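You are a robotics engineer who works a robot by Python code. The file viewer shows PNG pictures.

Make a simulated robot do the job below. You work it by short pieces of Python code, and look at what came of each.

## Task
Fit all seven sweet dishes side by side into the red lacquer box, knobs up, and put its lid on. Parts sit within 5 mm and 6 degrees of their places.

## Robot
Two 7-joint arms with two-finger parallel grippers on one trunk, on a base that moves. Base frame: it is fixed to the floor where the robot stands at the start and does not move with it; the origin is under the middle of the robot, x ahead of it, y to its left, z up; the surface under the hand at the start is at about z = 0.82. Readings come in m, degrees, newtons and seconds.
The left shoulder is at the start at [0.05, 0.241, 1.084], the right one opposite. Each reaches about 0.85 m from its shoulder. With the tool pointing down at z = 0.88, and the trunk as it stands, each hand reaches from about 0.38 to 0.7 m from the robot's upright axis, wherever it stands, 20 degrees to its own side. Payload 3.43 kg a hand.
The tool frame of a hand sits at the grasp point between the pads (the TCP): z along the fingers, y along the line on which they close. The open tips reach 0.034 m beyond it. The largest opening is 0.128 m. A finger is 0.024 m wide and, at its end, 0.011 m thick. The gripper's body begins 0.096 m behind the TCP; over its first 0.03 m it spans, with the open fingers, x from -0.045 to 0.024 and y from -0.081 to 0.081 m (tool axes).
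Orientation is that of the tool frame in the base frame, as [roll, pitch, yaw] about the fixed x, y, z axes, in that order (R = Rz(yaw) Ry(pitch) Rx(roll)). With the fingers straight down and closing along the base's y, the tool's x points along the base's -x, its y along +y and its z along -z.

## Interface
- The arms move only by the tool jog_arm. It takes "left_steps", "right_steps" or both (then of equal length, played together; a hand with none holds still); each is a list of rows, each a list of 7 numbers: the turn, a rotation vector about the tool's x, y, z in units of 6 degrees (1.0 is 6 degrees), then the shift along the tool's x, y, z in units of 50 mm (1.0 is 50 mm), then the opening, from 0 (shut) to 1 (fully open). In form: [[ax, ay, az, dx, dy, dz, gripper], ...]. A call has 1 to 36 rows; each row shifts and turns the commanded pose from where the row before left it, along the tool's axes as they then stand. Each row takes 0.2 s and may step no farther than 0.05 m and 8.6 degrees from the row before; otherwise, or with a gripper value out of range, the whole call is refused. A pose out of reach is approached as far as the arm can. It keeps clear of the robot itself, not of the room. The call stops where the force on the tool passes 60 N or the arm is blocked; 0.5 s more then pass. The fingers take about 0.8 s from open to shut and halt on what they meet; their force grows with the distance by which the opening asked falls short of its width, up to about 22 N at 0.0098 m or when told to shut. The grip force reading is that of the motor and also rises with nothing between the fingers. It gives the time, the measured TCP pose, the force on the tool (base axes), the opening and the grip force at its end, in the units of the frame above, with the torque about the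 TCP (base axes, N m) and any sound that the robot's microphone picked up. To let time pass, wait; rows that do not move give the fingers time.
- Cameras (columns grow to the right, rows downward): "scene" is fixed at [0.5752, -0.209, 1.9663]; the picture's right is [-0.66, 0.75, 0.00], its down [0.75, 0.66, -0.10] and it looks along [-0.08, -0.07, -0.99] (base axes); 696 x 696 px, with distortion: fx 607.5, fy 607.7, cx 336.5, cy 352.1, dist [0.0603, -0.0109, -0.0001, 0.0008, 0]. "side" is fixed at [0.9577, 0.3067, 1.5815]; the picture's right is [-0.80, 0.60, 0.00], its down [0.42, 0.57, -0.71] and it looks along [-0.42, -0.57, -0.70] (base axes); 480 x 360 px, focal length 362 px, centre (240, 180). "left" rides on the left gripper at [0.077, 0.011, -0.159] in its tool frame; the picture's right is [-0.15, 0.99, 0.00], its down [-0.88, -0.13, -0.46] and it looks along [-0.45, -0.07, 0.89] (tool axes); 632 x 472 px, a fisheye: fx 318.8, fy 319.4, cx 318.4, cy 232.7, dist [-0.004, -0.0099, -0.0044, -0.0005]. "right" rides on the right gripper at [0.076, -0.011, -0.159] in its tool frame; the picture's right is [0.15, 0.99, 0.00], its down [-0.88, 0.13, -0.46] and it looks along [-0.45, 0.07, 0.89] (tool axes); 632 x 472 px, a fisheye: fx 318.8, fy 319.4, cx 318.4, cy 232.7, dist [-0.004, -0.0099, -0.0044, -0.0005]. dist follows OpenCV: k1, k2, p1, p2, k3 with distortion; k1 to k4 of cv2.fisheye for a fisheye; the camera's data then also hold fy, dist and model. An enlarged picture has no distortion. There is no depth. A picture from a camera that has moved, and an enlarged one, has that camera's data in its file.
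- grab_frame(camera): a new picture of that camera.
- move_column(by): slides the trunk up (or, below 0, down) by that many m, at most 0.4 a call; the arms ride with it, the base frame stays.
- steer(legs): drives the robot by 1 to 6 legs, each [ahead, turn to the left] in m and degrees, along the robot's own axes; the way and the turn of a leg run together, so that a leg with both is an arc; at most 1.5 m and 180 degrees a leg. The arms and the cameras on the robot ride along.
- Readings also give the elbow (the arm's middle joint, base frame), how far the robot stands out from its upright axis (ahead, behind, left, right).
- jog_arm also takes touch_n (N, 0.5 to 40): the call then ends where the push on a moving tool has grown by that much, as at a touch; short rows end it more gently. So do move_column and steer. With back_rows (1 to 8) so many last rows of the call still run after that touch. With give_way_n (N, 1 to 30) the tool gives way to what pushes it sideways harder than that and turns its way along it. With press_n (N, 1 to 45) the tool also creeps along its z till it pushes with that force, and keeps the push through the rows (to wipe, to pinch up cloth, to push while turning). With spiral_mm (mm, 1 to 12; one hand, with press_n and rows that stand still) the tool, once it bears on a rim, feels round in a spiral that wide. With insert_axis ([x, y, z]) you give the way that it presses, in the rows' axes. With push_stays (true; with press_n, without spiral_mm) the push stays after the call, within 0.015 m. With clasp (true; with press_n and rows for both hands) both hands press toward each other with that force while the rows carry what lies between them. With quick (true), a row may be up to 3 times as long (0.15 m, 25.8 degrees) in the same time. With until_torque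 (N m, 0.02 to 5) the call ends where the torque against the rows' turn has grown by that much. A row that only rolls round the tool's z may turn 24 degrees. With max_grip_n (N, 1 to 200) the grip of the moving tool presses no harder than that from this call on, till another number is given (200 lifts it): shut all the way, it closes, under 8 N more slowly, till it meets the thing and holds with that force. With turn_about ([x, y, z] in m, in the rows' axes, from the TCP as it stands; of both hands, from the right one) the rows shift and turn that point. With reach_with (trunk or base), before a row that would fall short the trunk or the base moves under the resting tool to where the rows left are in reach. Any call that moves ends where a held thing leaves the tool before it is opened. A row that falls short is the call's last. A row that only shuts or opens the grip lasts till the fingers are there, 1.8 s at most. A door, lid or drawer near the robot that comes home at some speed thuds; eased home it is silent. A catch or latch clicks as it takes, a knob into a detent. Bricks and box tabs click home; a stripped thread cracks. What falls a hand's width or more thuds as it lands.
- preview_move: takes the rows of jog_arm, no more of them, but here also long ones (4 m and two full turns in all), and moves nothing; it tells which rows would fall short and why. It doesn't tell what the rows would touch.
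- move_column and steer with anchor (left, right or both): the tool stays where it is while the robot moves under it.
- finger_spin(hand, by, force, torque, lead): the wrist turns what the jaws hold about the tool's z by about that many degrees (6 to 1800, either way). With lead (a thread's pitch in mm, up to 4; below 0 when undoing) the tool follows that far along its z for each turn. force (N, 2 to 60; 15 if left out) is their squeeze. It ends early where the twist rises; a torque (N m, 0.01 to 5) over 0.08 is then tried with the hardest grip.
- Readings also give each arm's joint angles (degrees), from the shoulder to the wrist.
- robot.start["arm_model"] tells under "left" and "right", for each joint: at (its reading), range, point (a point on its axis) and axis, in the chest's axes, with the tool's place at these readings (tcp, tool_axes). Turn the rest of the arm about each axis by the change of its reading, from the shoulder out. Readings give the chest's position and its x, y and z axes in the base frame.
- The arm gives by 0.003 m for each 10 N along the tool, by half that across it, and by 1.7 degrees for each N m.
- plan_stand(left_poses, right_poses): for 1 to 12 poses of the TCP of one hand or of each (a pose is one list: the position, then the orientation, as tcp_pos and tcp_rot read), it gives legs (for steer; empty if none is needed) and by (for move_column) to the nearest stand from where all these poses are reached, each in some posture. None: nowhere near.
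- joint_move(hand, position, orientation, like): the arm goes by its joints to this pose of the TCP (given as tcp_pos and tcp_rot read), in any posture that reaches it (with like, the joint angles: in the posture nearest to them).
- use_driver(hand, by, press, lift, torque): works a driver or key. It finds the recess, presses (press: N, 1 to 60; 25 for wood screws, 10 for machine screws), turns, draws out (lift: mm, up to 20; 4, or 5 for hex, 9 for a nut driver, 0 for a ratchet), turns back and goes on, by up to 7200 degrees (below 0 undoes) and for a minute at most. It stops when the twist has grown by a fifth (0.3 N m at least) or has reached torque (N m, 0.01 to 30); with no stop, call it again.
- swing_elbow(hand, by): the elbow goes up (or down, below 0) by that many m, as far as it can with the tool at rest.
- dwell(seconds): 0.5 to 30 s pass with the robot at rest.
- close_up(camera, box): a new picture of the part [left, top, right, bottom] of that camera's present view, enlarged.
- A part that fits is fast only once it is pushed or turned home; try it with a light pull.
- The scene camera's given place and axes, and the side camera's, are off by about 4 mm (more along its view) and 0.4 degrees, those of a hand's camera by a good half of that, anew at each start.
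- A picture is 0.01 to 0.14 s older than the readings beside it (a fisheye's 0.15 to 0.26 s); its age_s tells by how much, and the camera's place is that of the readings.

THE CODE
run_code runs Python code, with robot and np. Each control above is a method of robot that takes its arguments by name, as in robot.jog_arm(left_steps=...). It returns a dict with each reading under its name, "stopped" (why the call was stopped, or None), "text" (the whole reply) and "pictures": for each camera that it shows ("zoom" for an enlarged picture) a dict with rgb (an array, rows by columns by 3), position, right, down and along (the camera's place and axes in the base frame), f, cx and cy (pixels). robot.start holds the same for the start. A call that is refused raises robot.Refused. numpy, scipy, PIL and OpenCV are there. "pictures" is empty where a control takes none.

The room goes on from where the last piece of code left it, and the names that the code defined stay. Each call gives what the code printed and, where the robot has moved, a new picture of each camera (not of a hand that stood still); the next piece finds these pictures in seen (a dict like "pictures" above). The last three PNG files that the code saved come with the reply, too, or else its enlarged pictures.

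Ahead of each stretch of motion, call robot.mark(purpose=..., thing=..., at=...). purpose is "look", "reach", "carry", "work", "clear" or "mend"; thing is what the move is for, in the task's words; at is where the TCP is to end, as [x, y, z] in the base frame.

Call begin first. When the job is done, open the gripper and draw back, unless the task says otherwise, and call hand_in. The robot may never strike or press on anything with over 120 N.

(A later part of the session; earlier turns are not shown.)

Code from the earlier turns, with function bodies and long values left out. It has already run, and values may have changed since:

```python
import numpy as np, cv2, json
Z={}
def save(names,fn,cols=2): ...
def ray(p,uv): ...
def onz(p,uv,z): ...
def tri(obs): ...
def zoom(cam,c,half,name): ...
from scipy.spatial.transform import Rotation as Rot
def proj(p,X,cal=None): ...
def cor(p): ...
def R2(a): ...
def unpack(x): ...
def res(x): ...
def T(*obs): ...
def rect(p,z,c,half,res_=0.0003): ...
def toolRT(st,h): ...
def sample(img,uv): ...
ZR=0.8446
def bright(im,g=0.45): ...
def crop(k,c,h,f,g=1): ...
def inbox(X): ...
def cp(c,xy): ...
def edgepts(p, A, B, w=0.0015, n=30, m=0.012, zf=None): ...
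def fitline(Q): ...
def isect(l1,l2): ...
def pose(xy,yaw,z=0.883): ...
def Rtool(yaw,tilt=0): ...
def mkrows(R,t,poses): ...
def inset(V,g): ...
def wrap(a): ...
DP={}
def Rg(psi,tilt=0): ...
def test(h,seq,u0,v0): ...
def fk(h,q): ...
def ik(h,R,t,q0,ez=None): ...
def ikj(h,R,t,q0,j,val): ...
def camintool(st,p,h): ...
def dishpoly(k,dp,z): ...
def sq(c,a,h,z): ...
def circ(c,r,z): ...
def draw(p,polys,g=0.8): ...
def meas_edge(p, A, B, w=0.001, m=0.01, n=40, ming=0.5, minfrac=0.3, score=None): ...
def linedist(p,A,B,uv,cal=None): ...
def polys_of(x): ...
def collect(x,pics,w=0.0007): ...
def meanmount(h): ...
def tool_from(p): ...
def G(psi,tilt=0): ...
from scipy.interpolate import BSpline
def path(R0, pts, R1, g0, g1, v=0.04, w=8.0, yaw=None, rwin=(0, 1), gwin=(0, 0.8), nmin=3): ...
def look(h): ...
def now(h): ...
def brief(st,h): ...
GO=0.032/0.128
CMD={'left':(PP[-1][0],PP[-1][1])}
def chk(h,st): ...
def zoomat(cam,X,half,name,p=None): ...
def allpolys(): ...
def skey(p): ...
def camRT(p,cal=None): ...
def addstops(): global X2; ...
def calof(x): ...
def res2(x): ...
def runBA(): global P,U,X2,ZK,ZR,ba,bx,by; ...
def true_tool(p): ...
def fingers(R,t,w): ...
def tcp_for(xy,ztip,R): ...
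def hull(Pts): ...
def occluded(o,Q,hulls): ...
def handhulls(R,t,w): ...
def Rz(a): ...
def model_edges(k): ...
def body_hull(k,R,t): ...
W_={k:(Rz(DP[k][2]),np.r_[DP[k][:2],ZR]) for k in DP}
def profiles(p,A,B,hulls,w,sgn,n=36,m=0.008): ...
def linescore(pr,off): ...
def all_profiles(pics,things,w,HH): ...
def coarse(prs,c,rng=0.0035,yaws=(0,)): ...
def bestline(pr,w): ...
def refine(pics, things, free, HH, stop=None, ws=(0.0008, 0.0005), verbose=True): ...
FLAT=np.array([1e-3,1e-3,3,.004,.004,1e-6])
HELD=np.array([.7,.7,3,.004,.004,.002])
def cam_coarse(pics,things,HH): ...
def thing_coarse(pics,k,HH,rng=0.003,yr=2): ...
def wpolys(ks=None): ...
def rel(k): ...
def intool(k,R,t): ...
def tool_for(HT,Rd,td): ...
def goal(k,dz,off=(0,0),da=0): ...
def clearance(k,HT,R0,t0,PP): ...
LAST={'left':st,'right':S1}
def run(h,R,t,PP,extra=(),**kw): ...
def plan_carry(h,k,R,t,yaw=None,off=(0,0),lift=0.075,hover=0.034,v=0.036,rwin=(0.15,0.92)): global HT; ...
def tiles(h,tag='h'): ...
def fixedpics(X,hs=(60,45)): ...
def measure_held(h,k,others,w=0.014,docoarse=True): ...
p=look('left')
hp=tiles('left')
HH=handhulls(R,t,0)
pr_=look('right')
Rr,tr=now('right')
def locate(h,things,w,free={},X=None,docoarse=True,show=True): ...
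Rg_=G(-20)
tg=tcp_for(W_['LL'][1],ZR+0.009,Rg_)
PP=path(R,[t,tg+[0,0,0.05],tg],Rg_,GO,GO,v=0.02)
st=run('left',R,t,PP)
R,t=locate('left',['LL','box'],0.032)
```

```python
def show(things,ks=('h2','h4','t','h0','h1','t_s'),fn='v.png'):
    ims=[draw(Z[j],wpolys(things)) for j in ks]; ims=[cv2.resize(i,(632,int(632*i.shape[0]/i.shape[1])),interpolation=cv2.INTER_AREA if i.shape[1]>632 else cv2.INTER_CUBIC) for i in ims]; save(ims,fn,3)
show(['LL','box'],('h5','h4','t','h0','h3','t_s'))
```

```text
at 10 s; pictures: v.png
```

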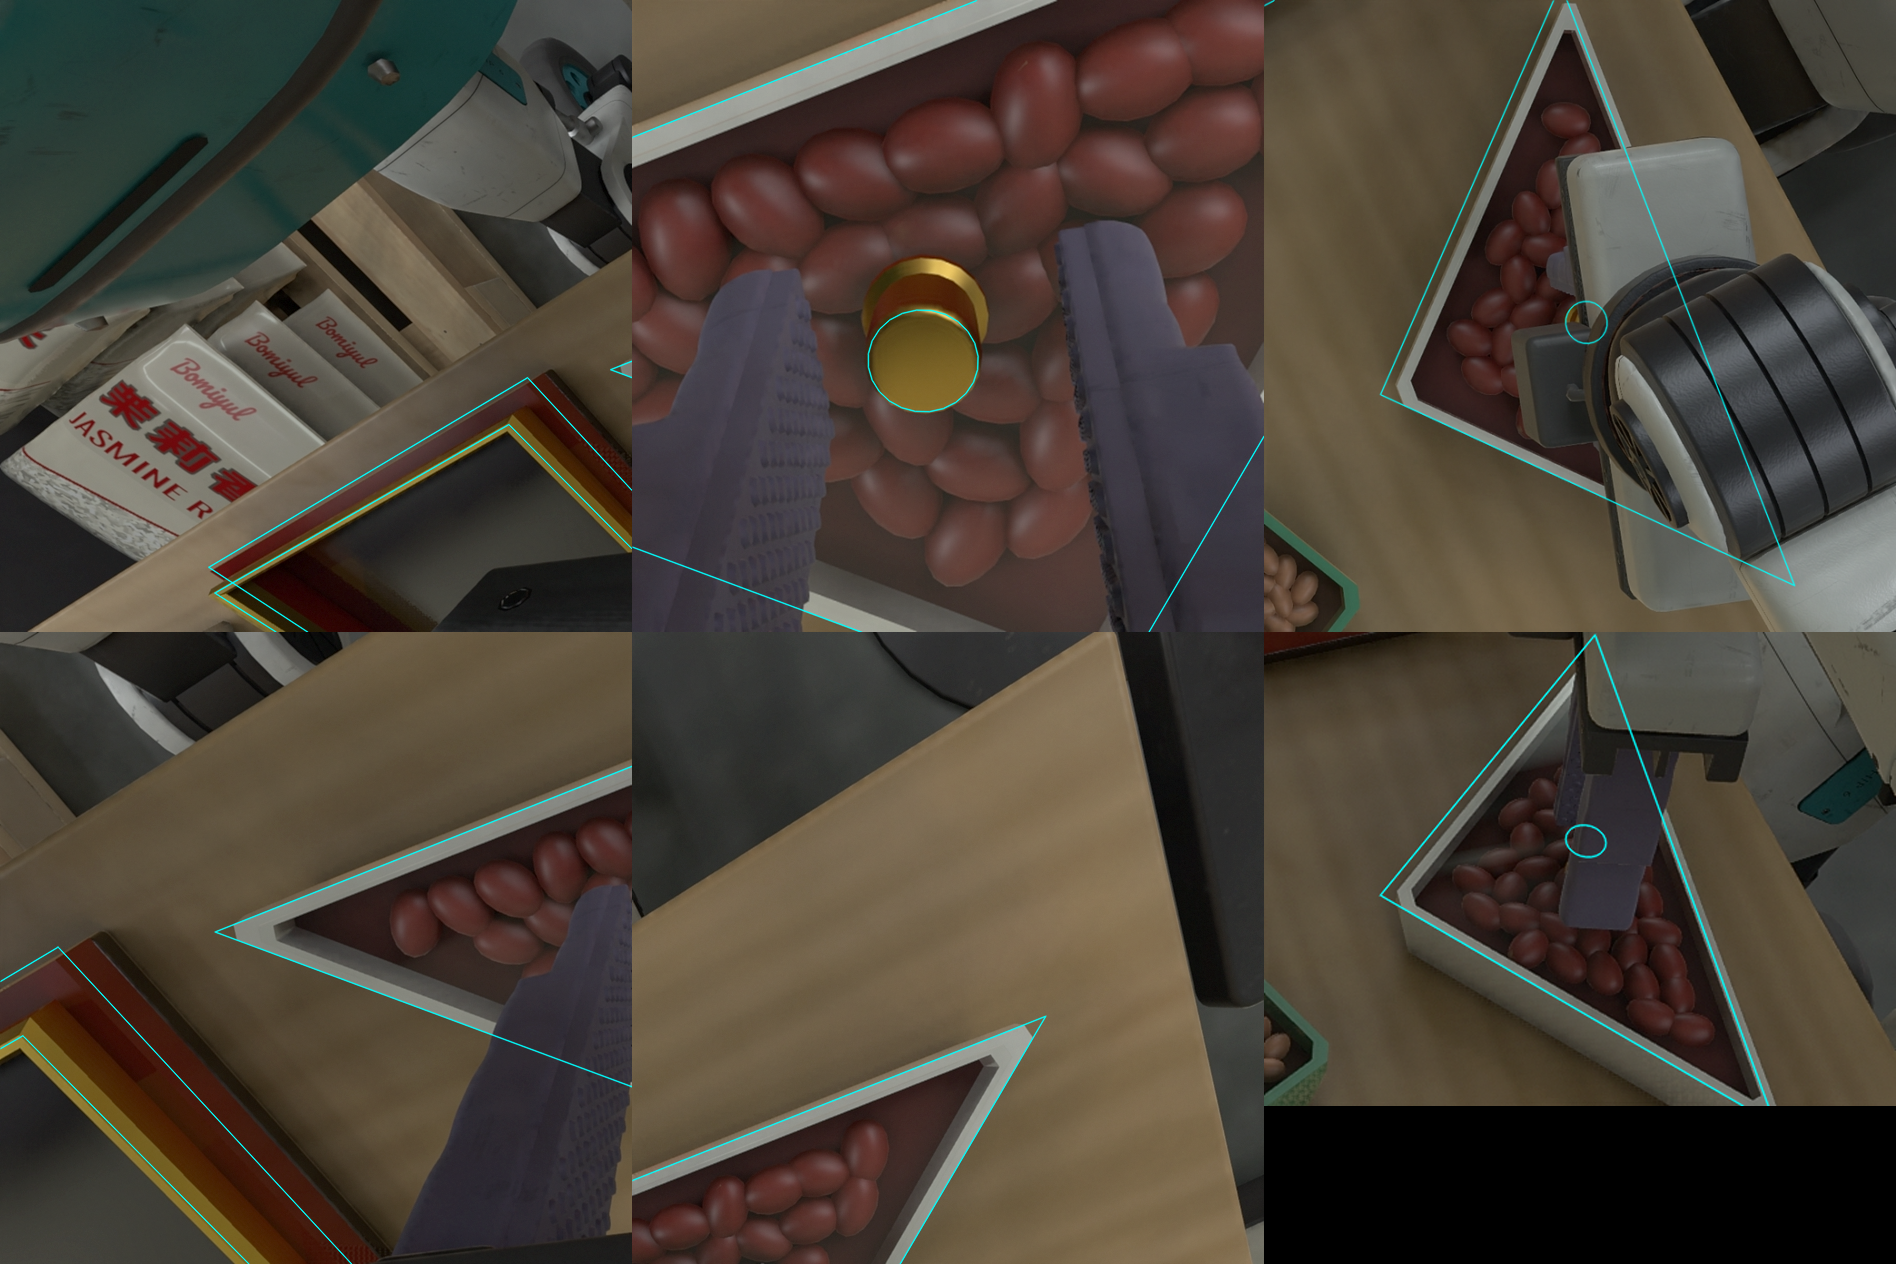

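```python
HH=handhulls(R,t,0.032); fp=[Z['t'],Z['t_s']]
print(thing_coarse(fp,'LL',HH,rng=0.003,yr=1)); refine(fp,['LL'],{'LL':FLAT},HH)
print('dish moved',(W_['LL'][1][:2]-DP['LL'][:2])*1000,rel('LL'))
R,t=locate('left',['LL','box'],0.032,show=False)
tg=tcp_for(W_['LL'][1],ZR+0.0015,Rg_)
PP=path(R,[t,np.r_[tg[:2],(t[2]+tg[2])/2],tg],Rg_,GO,GO,v=0.004)
st=run('left',R,t,PP,touch_n=3)
if not st['stopped']:
    st=robot.jog_arm(left_steps=[[0,0,0,0,0,0,0]]*3); brief(st,'left'); LAST['left']=st
    R,t=locate('left',['LL','box'],0.014,free={'LL':FLAT},show=False); zoom('left',(316,200),30,'k'); show(['LL','box'],('k','h0','t_s'))
```

```text
[-0.0012  0.003   0.    ]
edges {'LL': 12} median px 0.18 stop 
dish moved [0.2018 0.99  ] (array([ 10.11, 271.83,  -8.02]), array([ 0.  , -0.  , -6.89]))
coarse [ 0.0011 -0.0035  0.    ]
edges {'LL': 28, 'box': 9} median px 0.19 stop (array([0.05, 0.2 , 0.05]), array([ 2. , -0.5, -0.2]))
tool err [ 0.54  5.26 -0.02] [-0.1  -0.17  0.4 ] LL in tool [-0.0007 -0.0024  0.0458]
t 11.3 stopped None {'tcp_pos': [0.5114, -0.0349, 0.8829], 'tcp_rot': [-179.9, -0.4, 138.8], 'ft_force': [0.4, 0.6, 0.1], 'ft_torque': [0.0, 0.01, -0.01], 'gripper_width': 0.0316, 'finger_force': 0.1, 'joint angles': [96.2, 45.8, -88.2, 137.1, -82.1, 91.1, -108.8], 'elbow': [0.6057, 0.2492, 1.1093], "left joints allow a turn about the tool's z of": [60.0, -280.0]} chest [0.1869, -0.0712, 1.0859] []
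start reading-true mm [-0.1 -1.  -0.5]
t 12.4 stopped None {'tcp_pos': [0.5114, -0.0349, 0.8829], 'tcp_rot': [-179.9, -0.4, 138.8], 'ft_force': [-0.7, 0.3, 0.1], 'mean force': [0.24, -0.07, 0.23], 'ft_torque': [0.04, 0.04, -0.01], 'gripper_width': 0.014, 'finger_force': 22.3, 'joint angles': [96.2, 45.8, -88.2, 137.1, -82.1, 91.1, -108.8], 'elbow': [0.6081, 0.247, 1.1108], "left joints allow a turn about the tool's z of": [60.0, -280.0]} chest [0.1869, -0.0712, 1.0859] []
coarse [-0.0011 -0.0021  0.    ]
edges {'LL': 28, 'box': 8} median px 0.17 stop (array([0.01, 0.14, 0.15]), array([ 0.8, -0.7, -0.1]))
tool err [-0.15 -0.63 -0.17] [ 0.27  0.2  -0.17] LL in tool [-0.0009 -0.0001  0.0381]
at 12 s; pictures: scene, left, side, v.png
```

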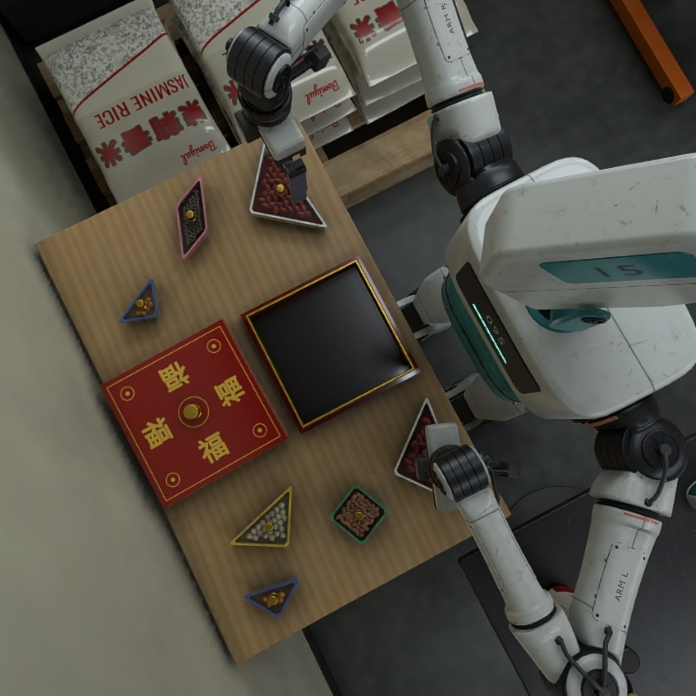

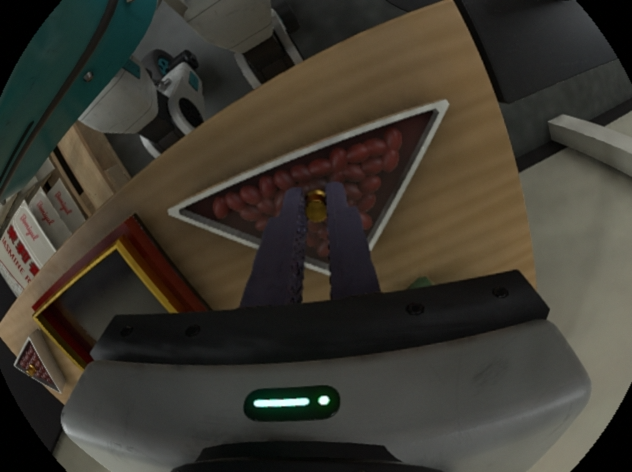

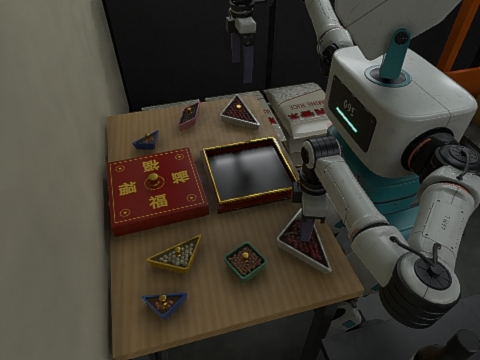

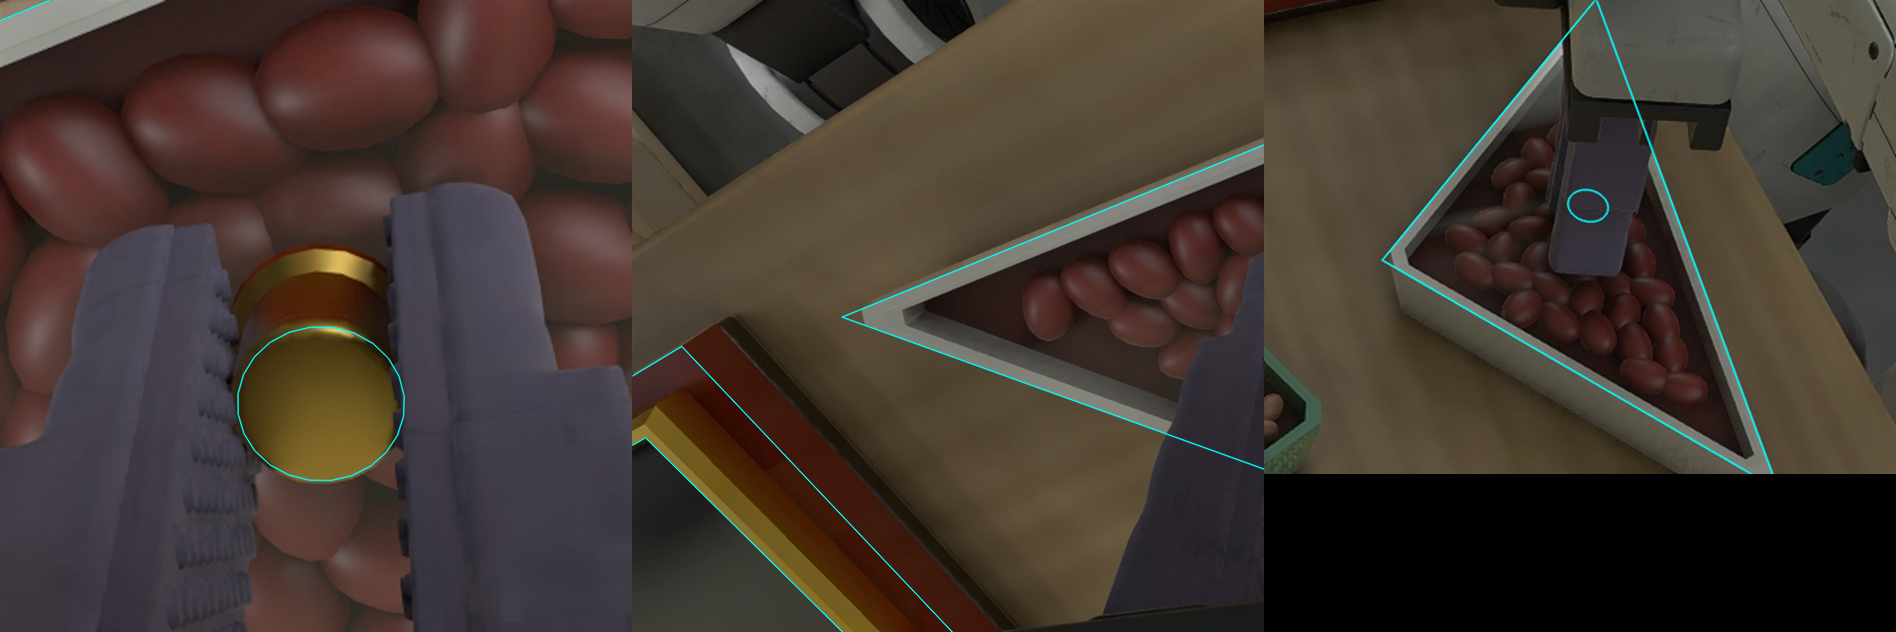

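```python
HT=intool('LL',R,t)
robot.mark(purpose='mend',thing='large white triangular sweet dish (left)',at=(t+[0,0,.008]).tolist())
PP=path(R,[t,t+[0,0,.008]],R,0,0,v=0.003)
st=run('left',R,t,PP,extra=[[0]*7]*3); print(st['text'])
def measure_held(h,k,others,w=0.014,docoarse=True,sg=HELD):
    p=look(h); hp=tiles(h); R,t=true_tool(p); W_[k]=(R@HT[0],t+R@HT[1]); HH=handhulls(R,t,w)
    if docoarse: print('coarse',cam_coarse(hp,others,HH))
    refine(hp,others,{},HH,skey(p),verbose=False); R,t=true_tool(p); W_[k]=(R@HT[0],t+R@HT[1]); HH=handhulls(R,t,w)
    print('predicted',rel(k),'slip coarse',thing_coarse(hp,k,HH,rng=0.0014,yr=1.5))
    refine(hp+fixedpics(W_[k][1]),others+[k],{k:sg},HH,skey(p),ws=(0.001,0.0007,0.0005)); R,t=true_tool(p)
    H2=intool(k,R,t)
    print('measured',rel(k),'tool err',((t-CMD[h][1])*1000).round(2),Rot.from_matrix(R@CMD[h][0].T).as_rotvec(degrees=True).round(2),'slip',((H2[1]-HT[1])*1000).round(2),Rot.from_matrix(H2[0]@HT[0].T).as_rotvec(degrees=True).round(2))
    show(others+[k],['h2','h3','t','h0','h1','t_s'])
    return R,t
R,t=measure_held('left','LL',['box']); zoom('left',(316,200),30,'k'); show(['LL','box'],('k','h0','t_s'))
```

```text
t 14.1 stopped None {'tcp_pos': [0.5109, -0.0362, 0.8904], 'tcp_rot': [-179.9, -0.4, 138.8], 'ft_force': [0.0, -0.6, -3.0], 'mean force': [-0.12, 0.09, -2.43], 'ft_torque': [-0.01, -0.04, -0.04], 'gripper_width': 0.014, 'finger_force': 21.9, 'joint angles': [98.3, 45.9, -88.6, 137.0, -80.4, 90.8, -109.0], 'elbow': [0.6073, 0.2496, 1.1181], "left joints allow a turn about the tool's z of": [60.0, -280.0]} chest [0.187, -0.0712, 1.0859] []
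start reading-true mm [ 0.5  0.4 -0.2]
time: 14.1
left_tcp_pos: [0.5109, -0.0362, 0.8904]
left_tcp_rot: [-179.9, -0.4, 138.8]
left_ft_force: [0.0, -0.6, -3.0]
left_mean force: [-0.12, 0.09, -2.43]
left_ft_torque: [-0.01, -0.04, -0.04]
left_gripper_width: 0.014
left_finger_force: 21.9
left_joint angles: [98.3, 45.9, -88.6, 137.0, -80.4, 90.8, -109.0]
left_elbow: [0.6073, 0.2496, 1.1181]
right_tcp_pos: [0.3187, -0.5561, 1.0392]
right_tcp_rot: [-180.0, 0.1, 159.1]
right_ft_force: [0.3, 0.3, -0.1]
right_mean force: [-0.07, 0.04, -0.09]
right_ft_torque: [-0.02, 0.04, 0.06]
right_gripper_width: 0.128
right_finger_force: 0.1
right_joint angles: [18.2, 111.3, 7.1, 117.2, 120.7, -102.5, 28.4]
right_elbow: [0.0283, -0.5783, 1.2033]
left joints allow a turn about the tool's z of: [60.0, -280.0]
trunk travel left (down, up): [-0.257, 0.144]
robot x, y, heading: [0.1885, -0.0702, -20.6]
stands out: [0.344, 0.28, 0.509, 0.6]
chest position: [0.187, -0.0712, 1.0859]
chest axes: [[0.9337, -0.358, -0.0001], [0.358, 0.9337, -0.0001], [0.0001, 0.0, 1.0]]
coarse [-0.0003 -0.0027  0.    ]
predicted (array([  9.8 , 271.62,  -1.13]), array([-0.18, -0.01, -6.92])) slip coarse [0. 0. 0.]
edges {'box': 8, 'LL': 28} median px 0.13 stop (array([0.05, 0.09, 0.11]), array([ 0.9, -1.1,  0. ]))
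measured (array([  9.69, 271.5 ,  -0.9 ]), array([ 0.11, -0.18, -6.86])) tool err [-0.01  0.6  -0.97] [-0.15  0.01 -0.01] slip [-0.04 -0.15 -0.08] [-0.27 -0.06 -0.04]
at 14 s; pictures: scene, left, side, v.png
```

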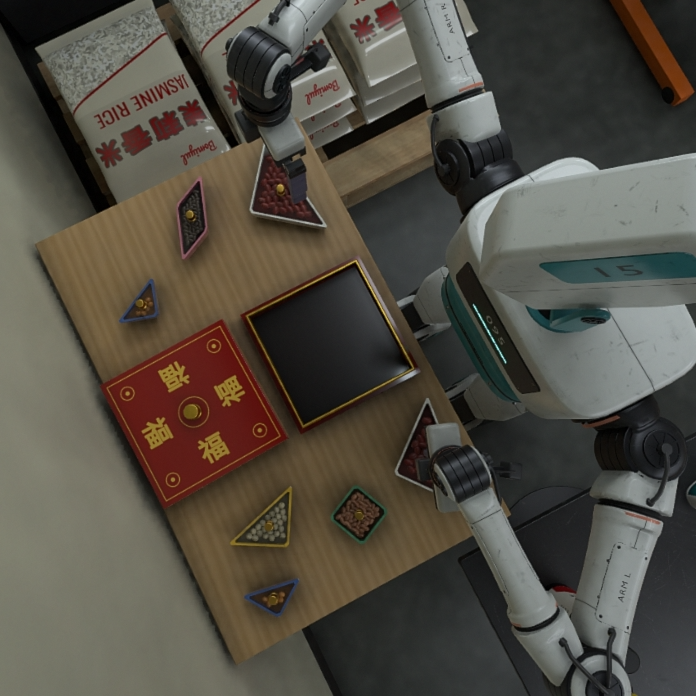

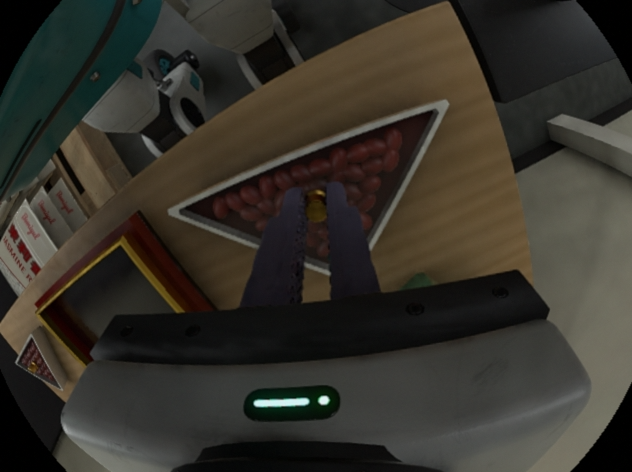

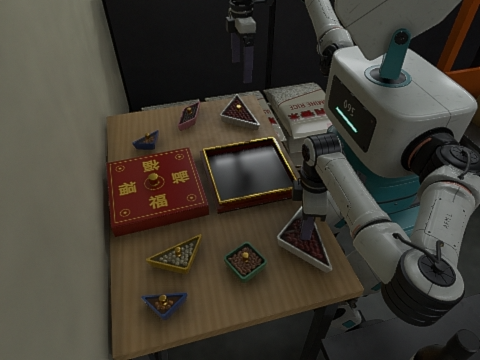

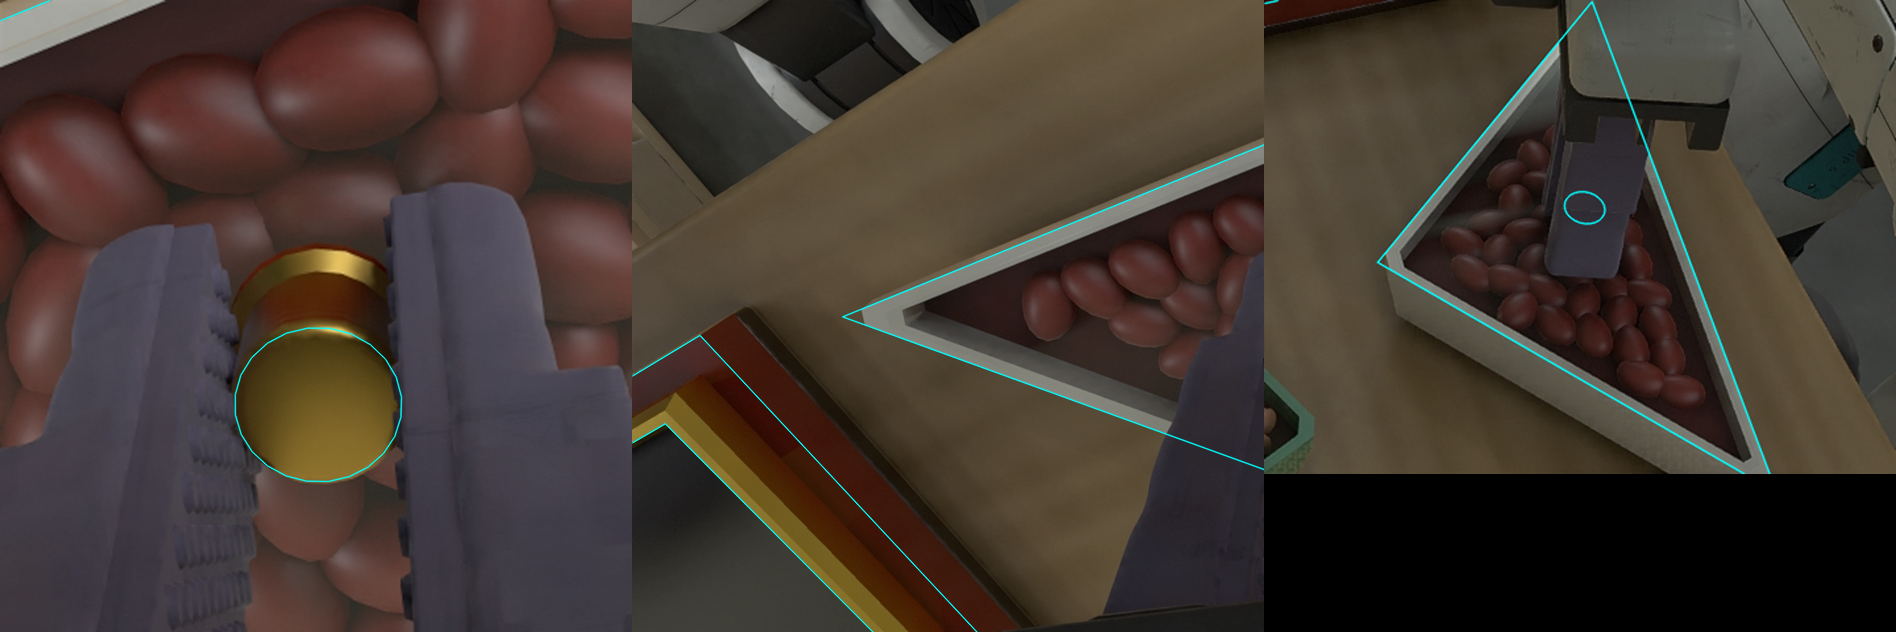

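```python
def path(R0,pts,R1,g0,g1,v=0.04,w=8.0,yaw=None,rwin=(0,1),gwin=(0,0.8),nmin=3,ramp=(0.4,0.85),ramp2=None):
    pts=np.array(pts,float); k=min(2,len(pts)-1); kn=np.r_[[0]*k,np.linspace(0,1,len(pts)-k+1),[1]*k]
    C=BSpline(kn,pts,k)(np.linspace(0,1,600)); S=np.r_[0,np.cumsum(np.linalg.norm(np.diff(C,axis=0),axis=1))]; f=S/S[-1]
    a=np.clip((f-rwin[0])/(rwin[1]-rwin[0]),0,1); a=0.5*a+0.5*(3*a*a-2*a**3)
    Ry=Rz(yaw or 0); rv=Rot.from_matrix((Ry@R0).T@R1).as_rotvec()
    ang=abs(yaw or 0)+np.degrees(np.linalg.norm(rv))
    cost=np.r_[0,np.cumsum(((np.diff(S)/v)**4+(np.diff(a)*ang/w)**4)**.25)]
    ramp=list(ramp); r2=list(ramp if ramp2 is None else ramp2)
    nm=max(nmin-len(ramp)-len(r2),0,int(np.ceil(cost[-1]-sum(ramp)-sum(r2))))
    wt=np.array(ramp+[1]*nm+r2[::-1],float)
    out=[]
    for ci in np.cumsum(wt)/wt.sum()*cost[-1]:
        ai=np.interp(ci,cost,a); fi=np.interp(ci,cost,f)
        out.append((Rz((yaw or 0)*ai)@R0@Rot.from_rotvec(rv*ai).as_matrix(),np.array([np.interp(ci,cost,C[:,j]) for j in range(3)]),float(g0+(g1-g0)*np.clip((fi-gwin[0])/(gwin[1]-gwin[0]),0,1))))
    return out
def plan_carry(h,k,R,t,yaw=None,off=(0,0),top=0.06,hover=0.034,v=0.02,w=7,rwin=(0.12,0.94)):
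    global HT
    HT=intool(k,R,t); R1,t1=tool_for(HT,*goal(k,hover,off)); zt=t1[2]-hover+top
    if yaw is None: yaw=-rel(k)[1][2]
    PP=path(R,[t,t+[0,0,0.015],np.r_[t[:2],zt],np.r_[t1[:2],zt],t1],R1,0,0,v=v,w=w,yaw=yaw,rwin=rwin,ramp=(0.1,0.28,0.52,0.78),ramp2=(0.2,0.5,0.8))
    print(len(PP),'rows; clearance',clearance(k,HT,R,t,PP),robot.preview_move(**{h+'_steps':mkrows(R,t,PP[-35:]+[(R1,t1-[0,0,hover+.003],0)])})['text']); return PP
PP=plan_carry('left','LL',R,t)
robot.mark(purpose='carry',thing='large white triangular sweet dish (left)',at=tool_for(HT,*goal('LL',-0.002))[1].tolist())
st=run('left',R,t,PP)
if not st['stopped']: R,t=measure_held('left','LL',['box'])
```

```text
21 rows; clearance [52, 52, 52, 52, 46, 28, 28, 31, 32, 33, 34, 34, 34, 34, 33, 31, 29, 25, 19, 12, 8] every row is in reach
t 18.7 stopped None {'tcp_pos': [0.4033, -0.2857, 0.9259], 'tcp_rot': [-179.8, -0.2, 145.5], 'ft_force': [-1.2, -0.4, -2.1], 'ft_torque': [0.01, 0.0, 0.01], 'gripper_width': 0.014, 'finger_force': 22.4, 'joint angles': [105.7, -8.9, -88.1, 96.4, -74.3, 87.5, -88.2], 'elbow': [0.5657, -0.0336, 1.1675], "left joints allow a turn about the tool's z of": [80.0, -210.0]} chest [0.1858, -0.0715, 1.0865] []
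start reading-true mm [-0.  -1.5  0.2]
coarse [-0.0013 -0.0001  0.    ]
predicted (array([ 0.5 , -0.1 , 35.62]), array([ 0.13, -0.06, -0.13])) slip coarse [0. 0. 0.]
edges {'box': 29, 'LL': 23} median px 0.18 stop (array([-0.12, -0.11, -0.02]), array([1.5, 0.2, 0.4]))
measured (array([ 0.42,  0.29, 35.69]), array([-0.06,  0.15, -0.12])) tool err [0.47 0.07 1.56] [-0.07 -0.07 -0.14] slip [ 0.07  0.07 -0.13] [ 0.07  0.24 -0.02]
at 19 s; pictures: scene, left, side, v.png
```

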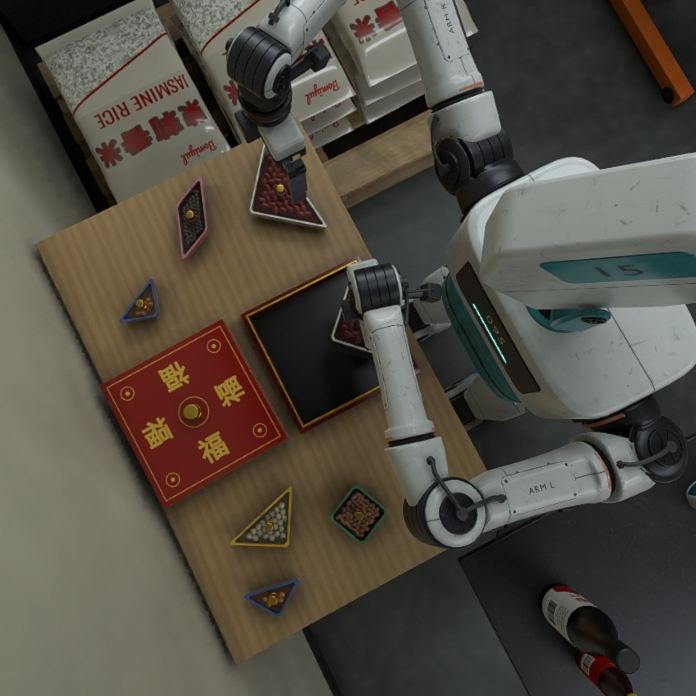

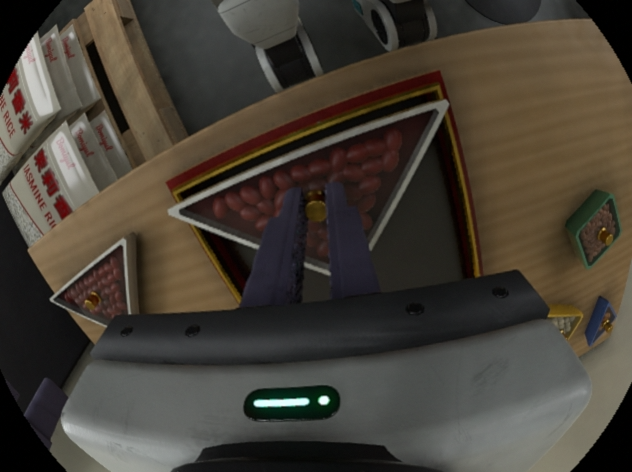

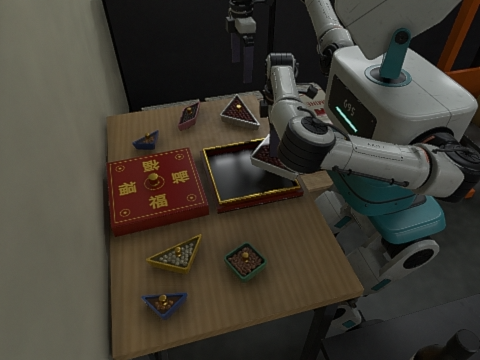

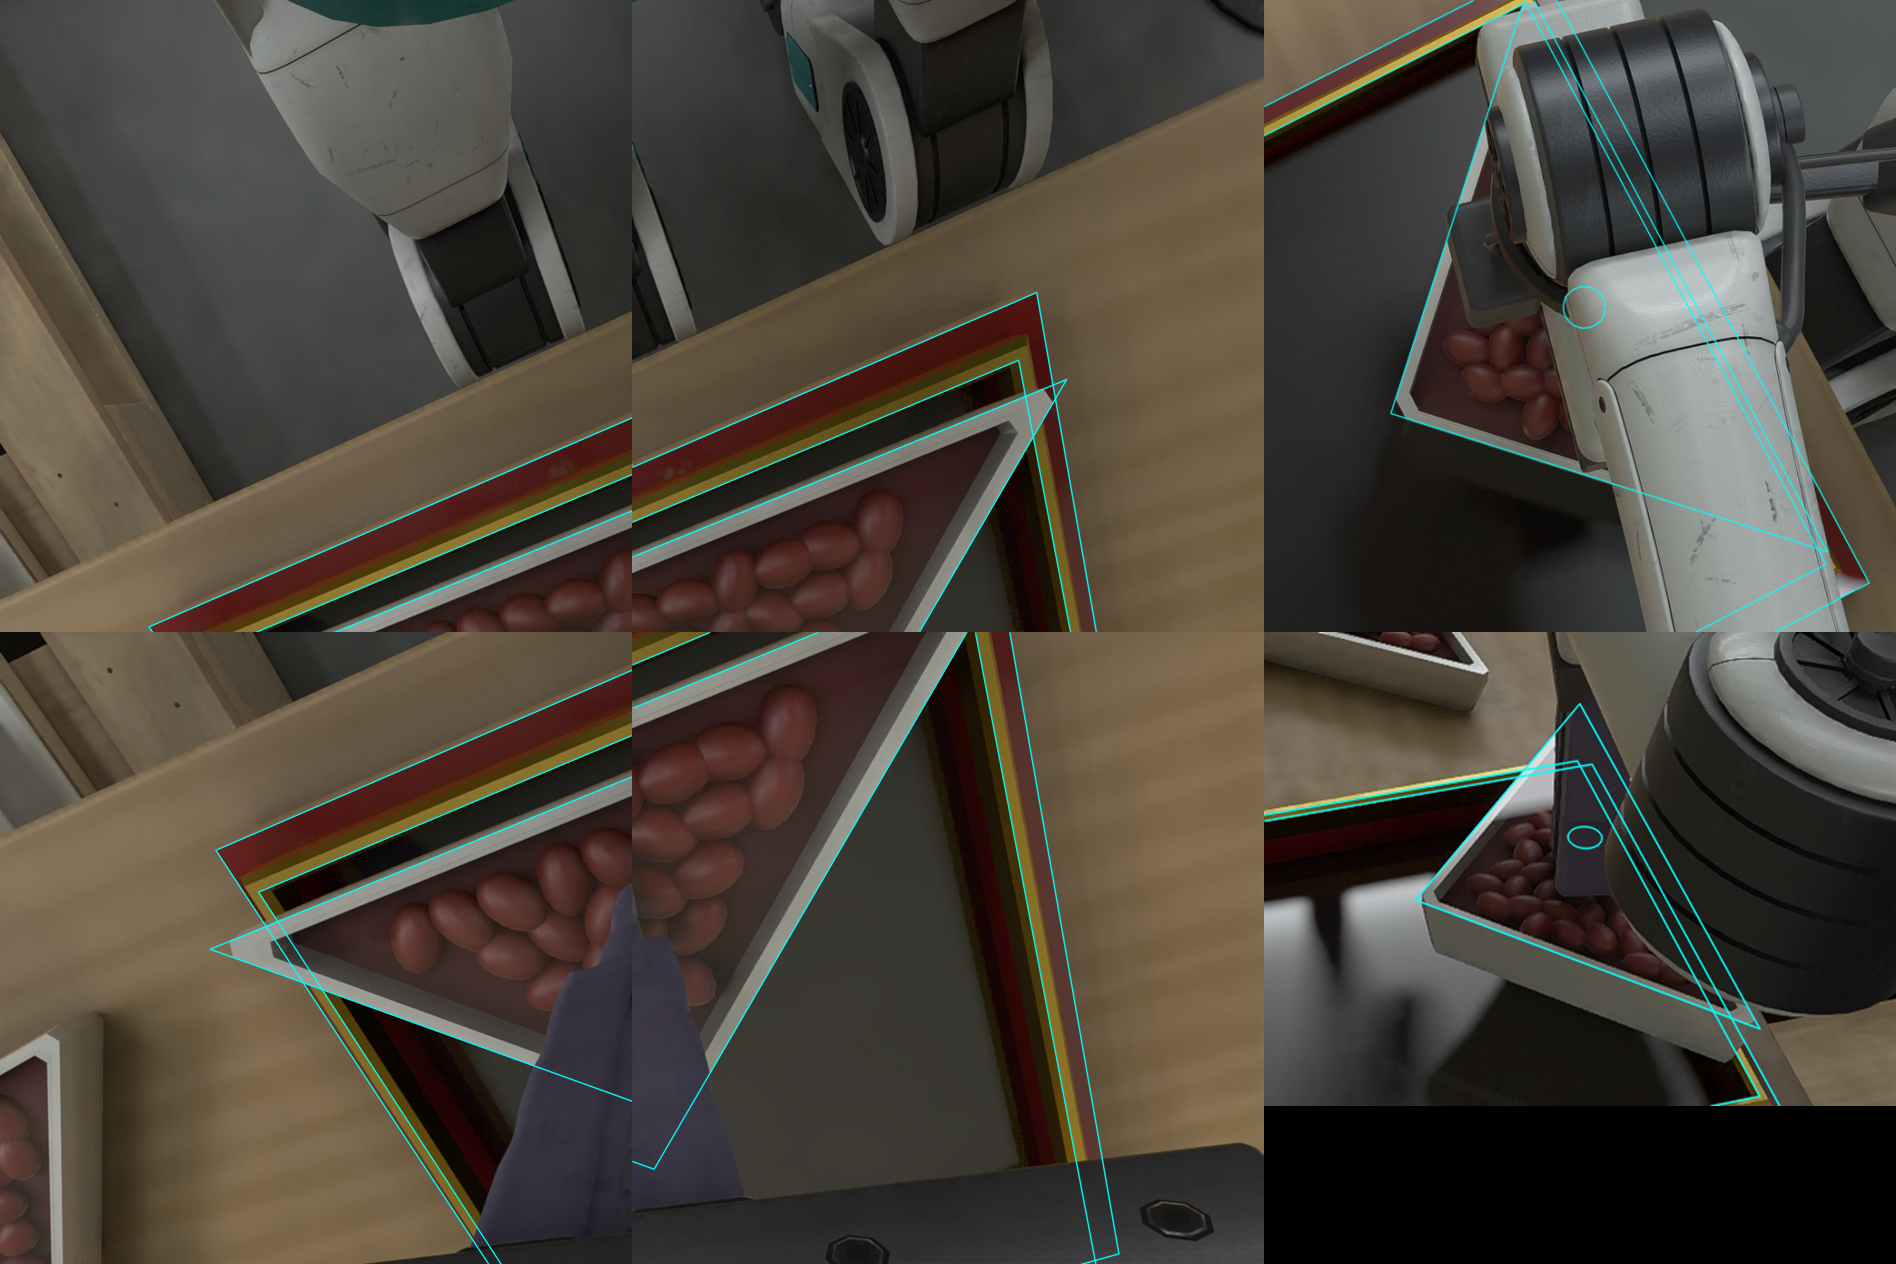

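```python
def lower(h,k,R,t,off=(0,0),dz=-0.004,touch=2.5,da=0):
    global HT
    HT=intool(k,R,t); Rd,td=goal(k,dz,off,da)
    e=Rot.from_matrix(Rd@W_[k][0].T).as_rotvec(degrees=True)
    Rd=Rot.from_rotvec(e*np.array([.5,.5,1]),degrees=True).as_matrix()@W_[k][0]
    R1,t1=tool_for(HT,Rd,td)
    PP=path(R,[t,np.r_[t1[:2],t[2]-0.005],np.r_[t1[:2],t[2]-0.015],t1],R1,0,0,v=0.005,rwin=(0,0.3),ramp=(0.6,),ramp2=(0.25,0.3,0.5,0.75))
    return run(h,R,t,PP,touch_n=touch)
st=lower('left','LL',R,t,off=(-0.0002,0))
R,t=measure_held('left','LL',['box'])
```

```text
t 21.2 stopped stopped in row 10 (left hand): the force on the tool changed by as much as was asked; the commanded pose now lies on the row's line, as far along as the tool got {'tcp_pos': [0.4025, -0.2849, 0.8908], 'tcp_rot': [-179.9, -0.2, 145.5], 'ft_force': [0.0, 0.3, -3.0], 'ft_torque': [0.03, -0.02, -0.02], 'gripper_width': 0.014, 'finger_force': 21.7, 'joint angles': [102.7, -9.4, -91.9, 97.7, -77.8, 84.3, -87.1], 'elbow': [0.5703, -0.0376, 1.1501], "left joints allow a turn about the tool's z of": [80.0, -220.0]} chest [0.1858, -0.0715, 1.0865] []
start reading-true mm [-1.5 -1.1 -0.7]
["stopped in row 10 (left hand): the force on the tool changed by as much as was asked; the commanded pose now lies on the row's line, as far along as the tool got"]
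coarse [-0.0007 -0.0005  0.    ]
predicted (array([-0.82, -0.57, -0.15]), array([ 0.2 ,  0.19, -0.09])) slip coarse [0. 0. 0.]
edges {'box': 37, 'LL': 23} median px 0.22 stop (array([0.05, 0.04, 0.08]), array([0.5, 0.3, 0.1]))
measured (array([-0.86, -0.46, -0.09]), array([ 0.25,  0.22, -0.  ])) tool err [-0.71 -0.29  3.83] [ 0.16  0.06 -0.1 ] slip [ 0.02 -0.03 -0.08] [-0.14  0.07 -0.09]
at 21 s; pictures: scene, left, side, v.png
```

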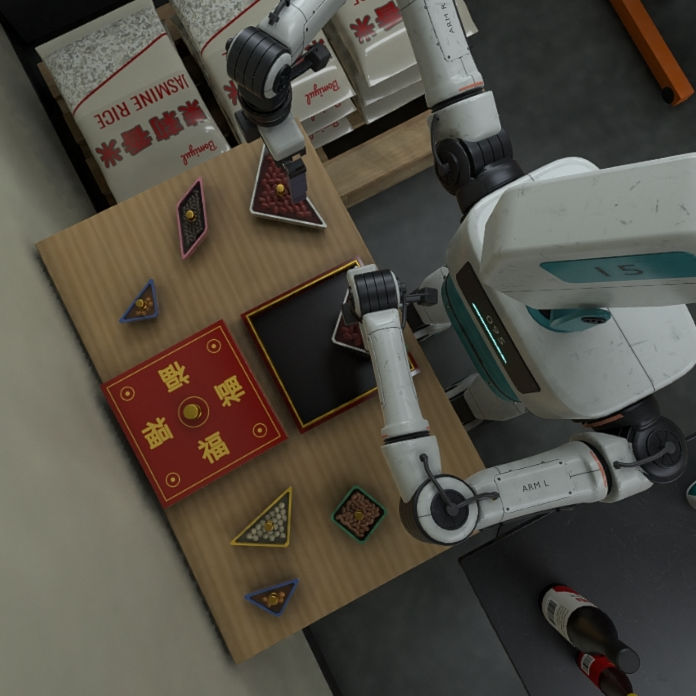

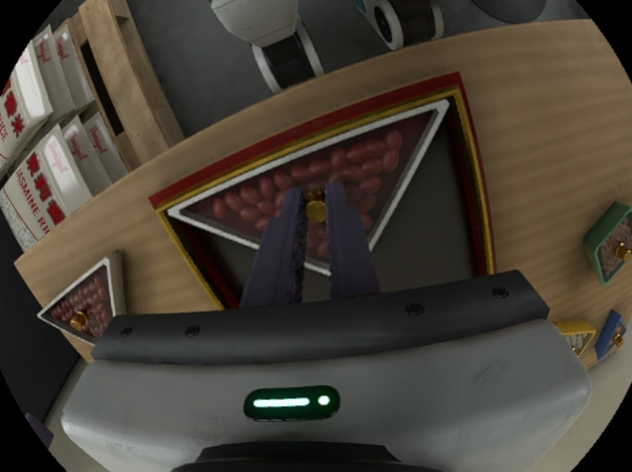

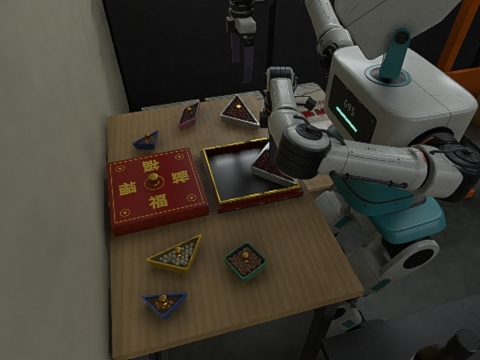

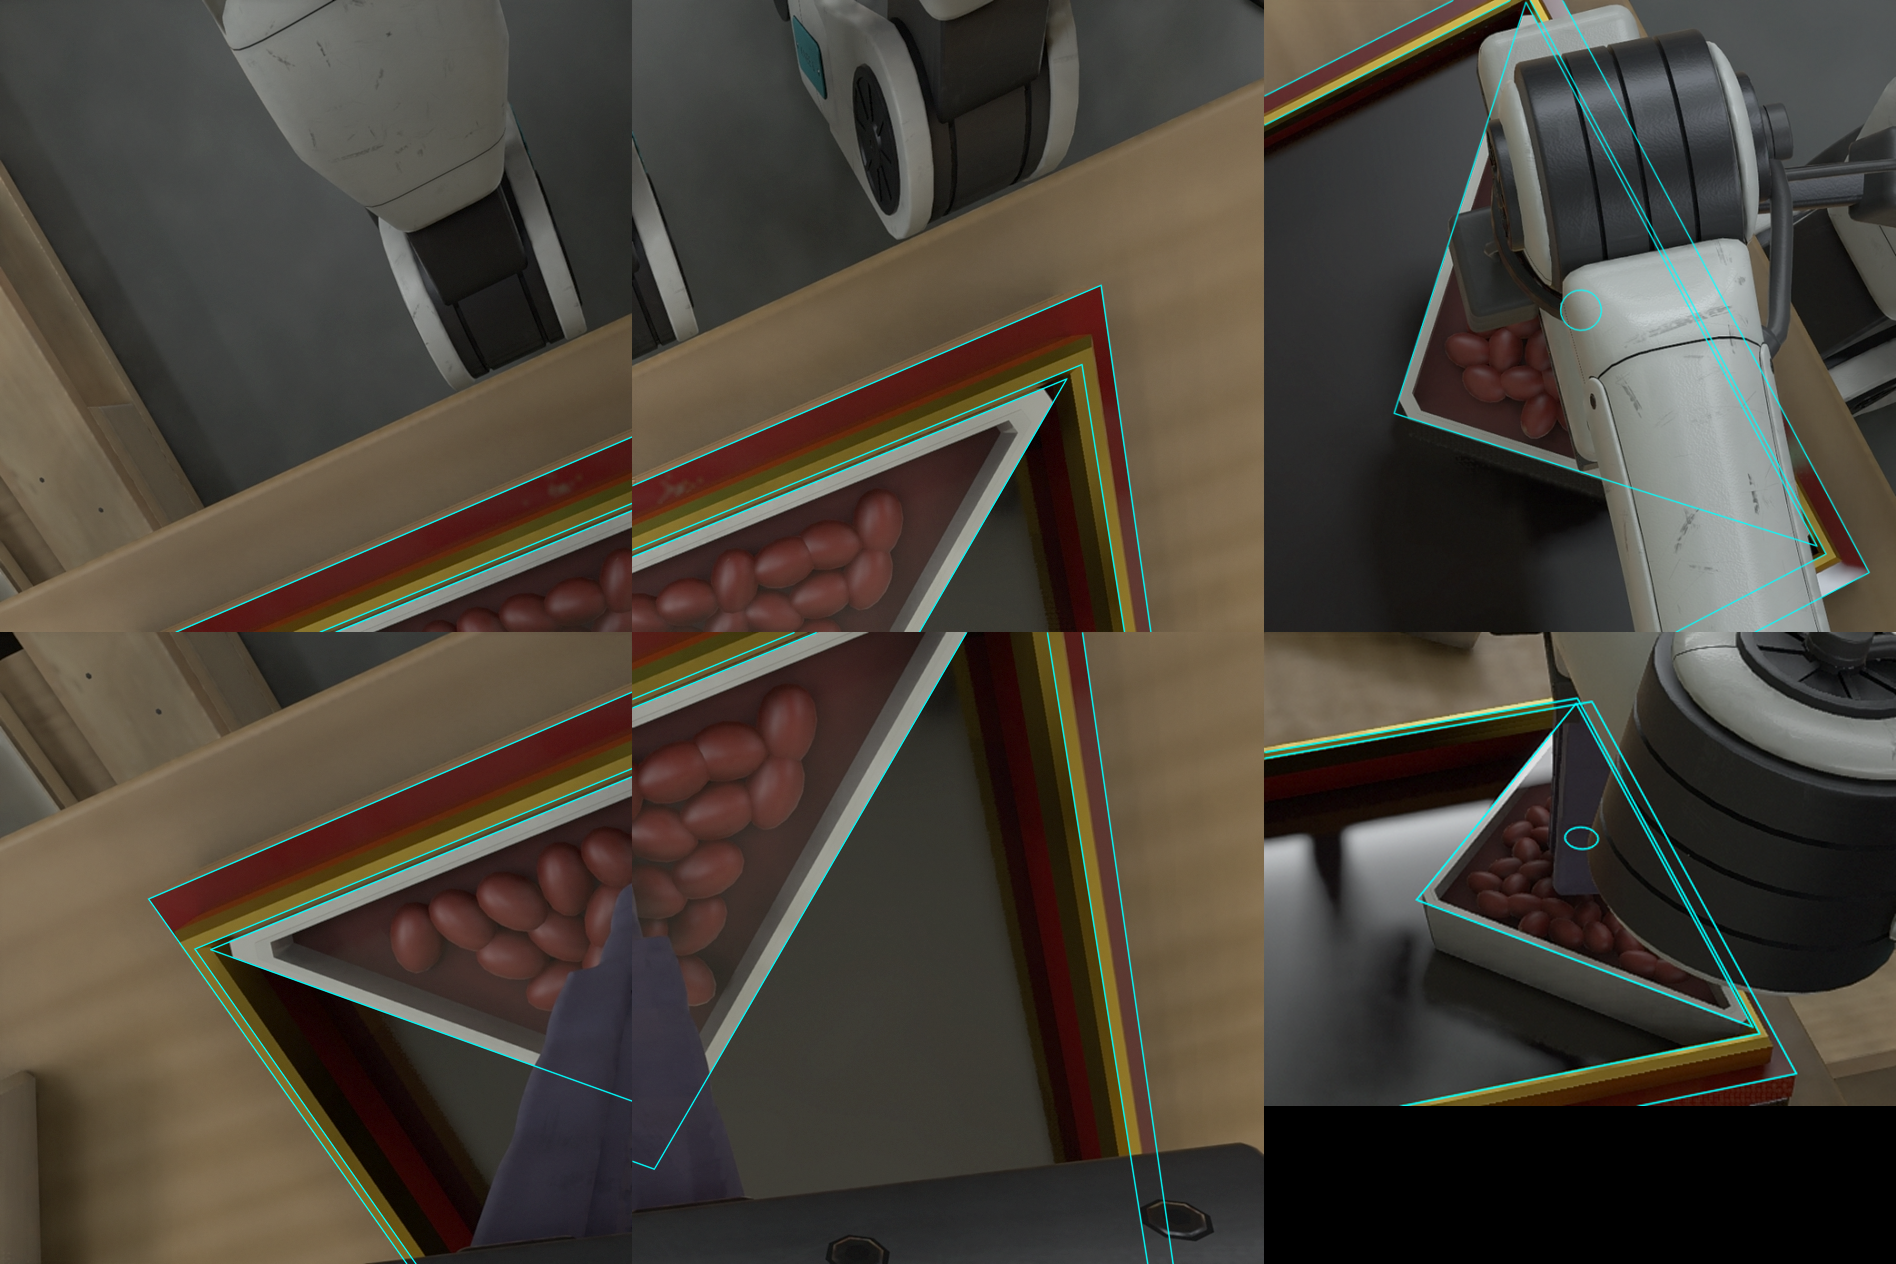

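```python
def nudge(h,R,t,d,touch=5,g=0,still=2):
    Rb=W_['box'][0]; PP=[(R,t+Rb@np.array(d)*f,g) for f in (.5,1)]
    return run(h,R,t,PP,extra=[[0]*6+[g]]*still,touch_n=touch)
st=nudge('left',R,t,[0.0003,0.0003,-0.0025],still=3)
R,t=measure_held('left','LL',['box'])
```

```text
t 22.3 stopped stopped in row 3 (left hand): the force on the tool changed by as much as was asked; the commanded pose now lies on the row's line, as far along as the tool got {'tcp_pos': [0.4028, -0.2861, 0.8904], 'tcp_rot': [-179.9, -0.3, 145.5], 'ft_force': [0.9, 0.3, -2.8], 'ft_torque': [0.0, -0.01, -0.01], 'gripper_width': 0.014, 'finger_force': 22.1, 'joint angles': [102.7, -9.6, -91.9, 97.4, -77.8, 84.4, -87.3], 'elbow': [0.5664, -0.0356, 1.1552], "left joints allow a turn about the tool's z of": [80.0, -220.0]} chest [0.1858, -0.0715, 1.0864] []
start reading-true mm [-0.9 -0.   0. ]
["stopped in row 3 (left hand): the force on the tool changed by as much as was asked; the commanded pose now lies on the row's line, as far along as the tool got"]
coarse [-0.0013 -0.0005  0.    ]
predicted (array([-0.45, -1.55, -0.2 ]), array([ 0.23,  0.19, -0.12])) slip coarse [0. 0. 0.]
edges {'box': 35, 'LL': 23} median px 0.19 stop (array([ 0.  ,  0.13, -0.02]), array([1. , 0.3, 0.9]))
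measured (array([-0.46, -1.28, -0.22]), array([-0.08,  0.17, -0.09])) tool err [-0.38 -1.22  2.45] [ 0.01 -0.01 -0.03] slip [ 0.04  0.11 -0.  ] [ 0.19 -0.05 -0.03]
at 22 s; pictures: scene, side, v.png
```

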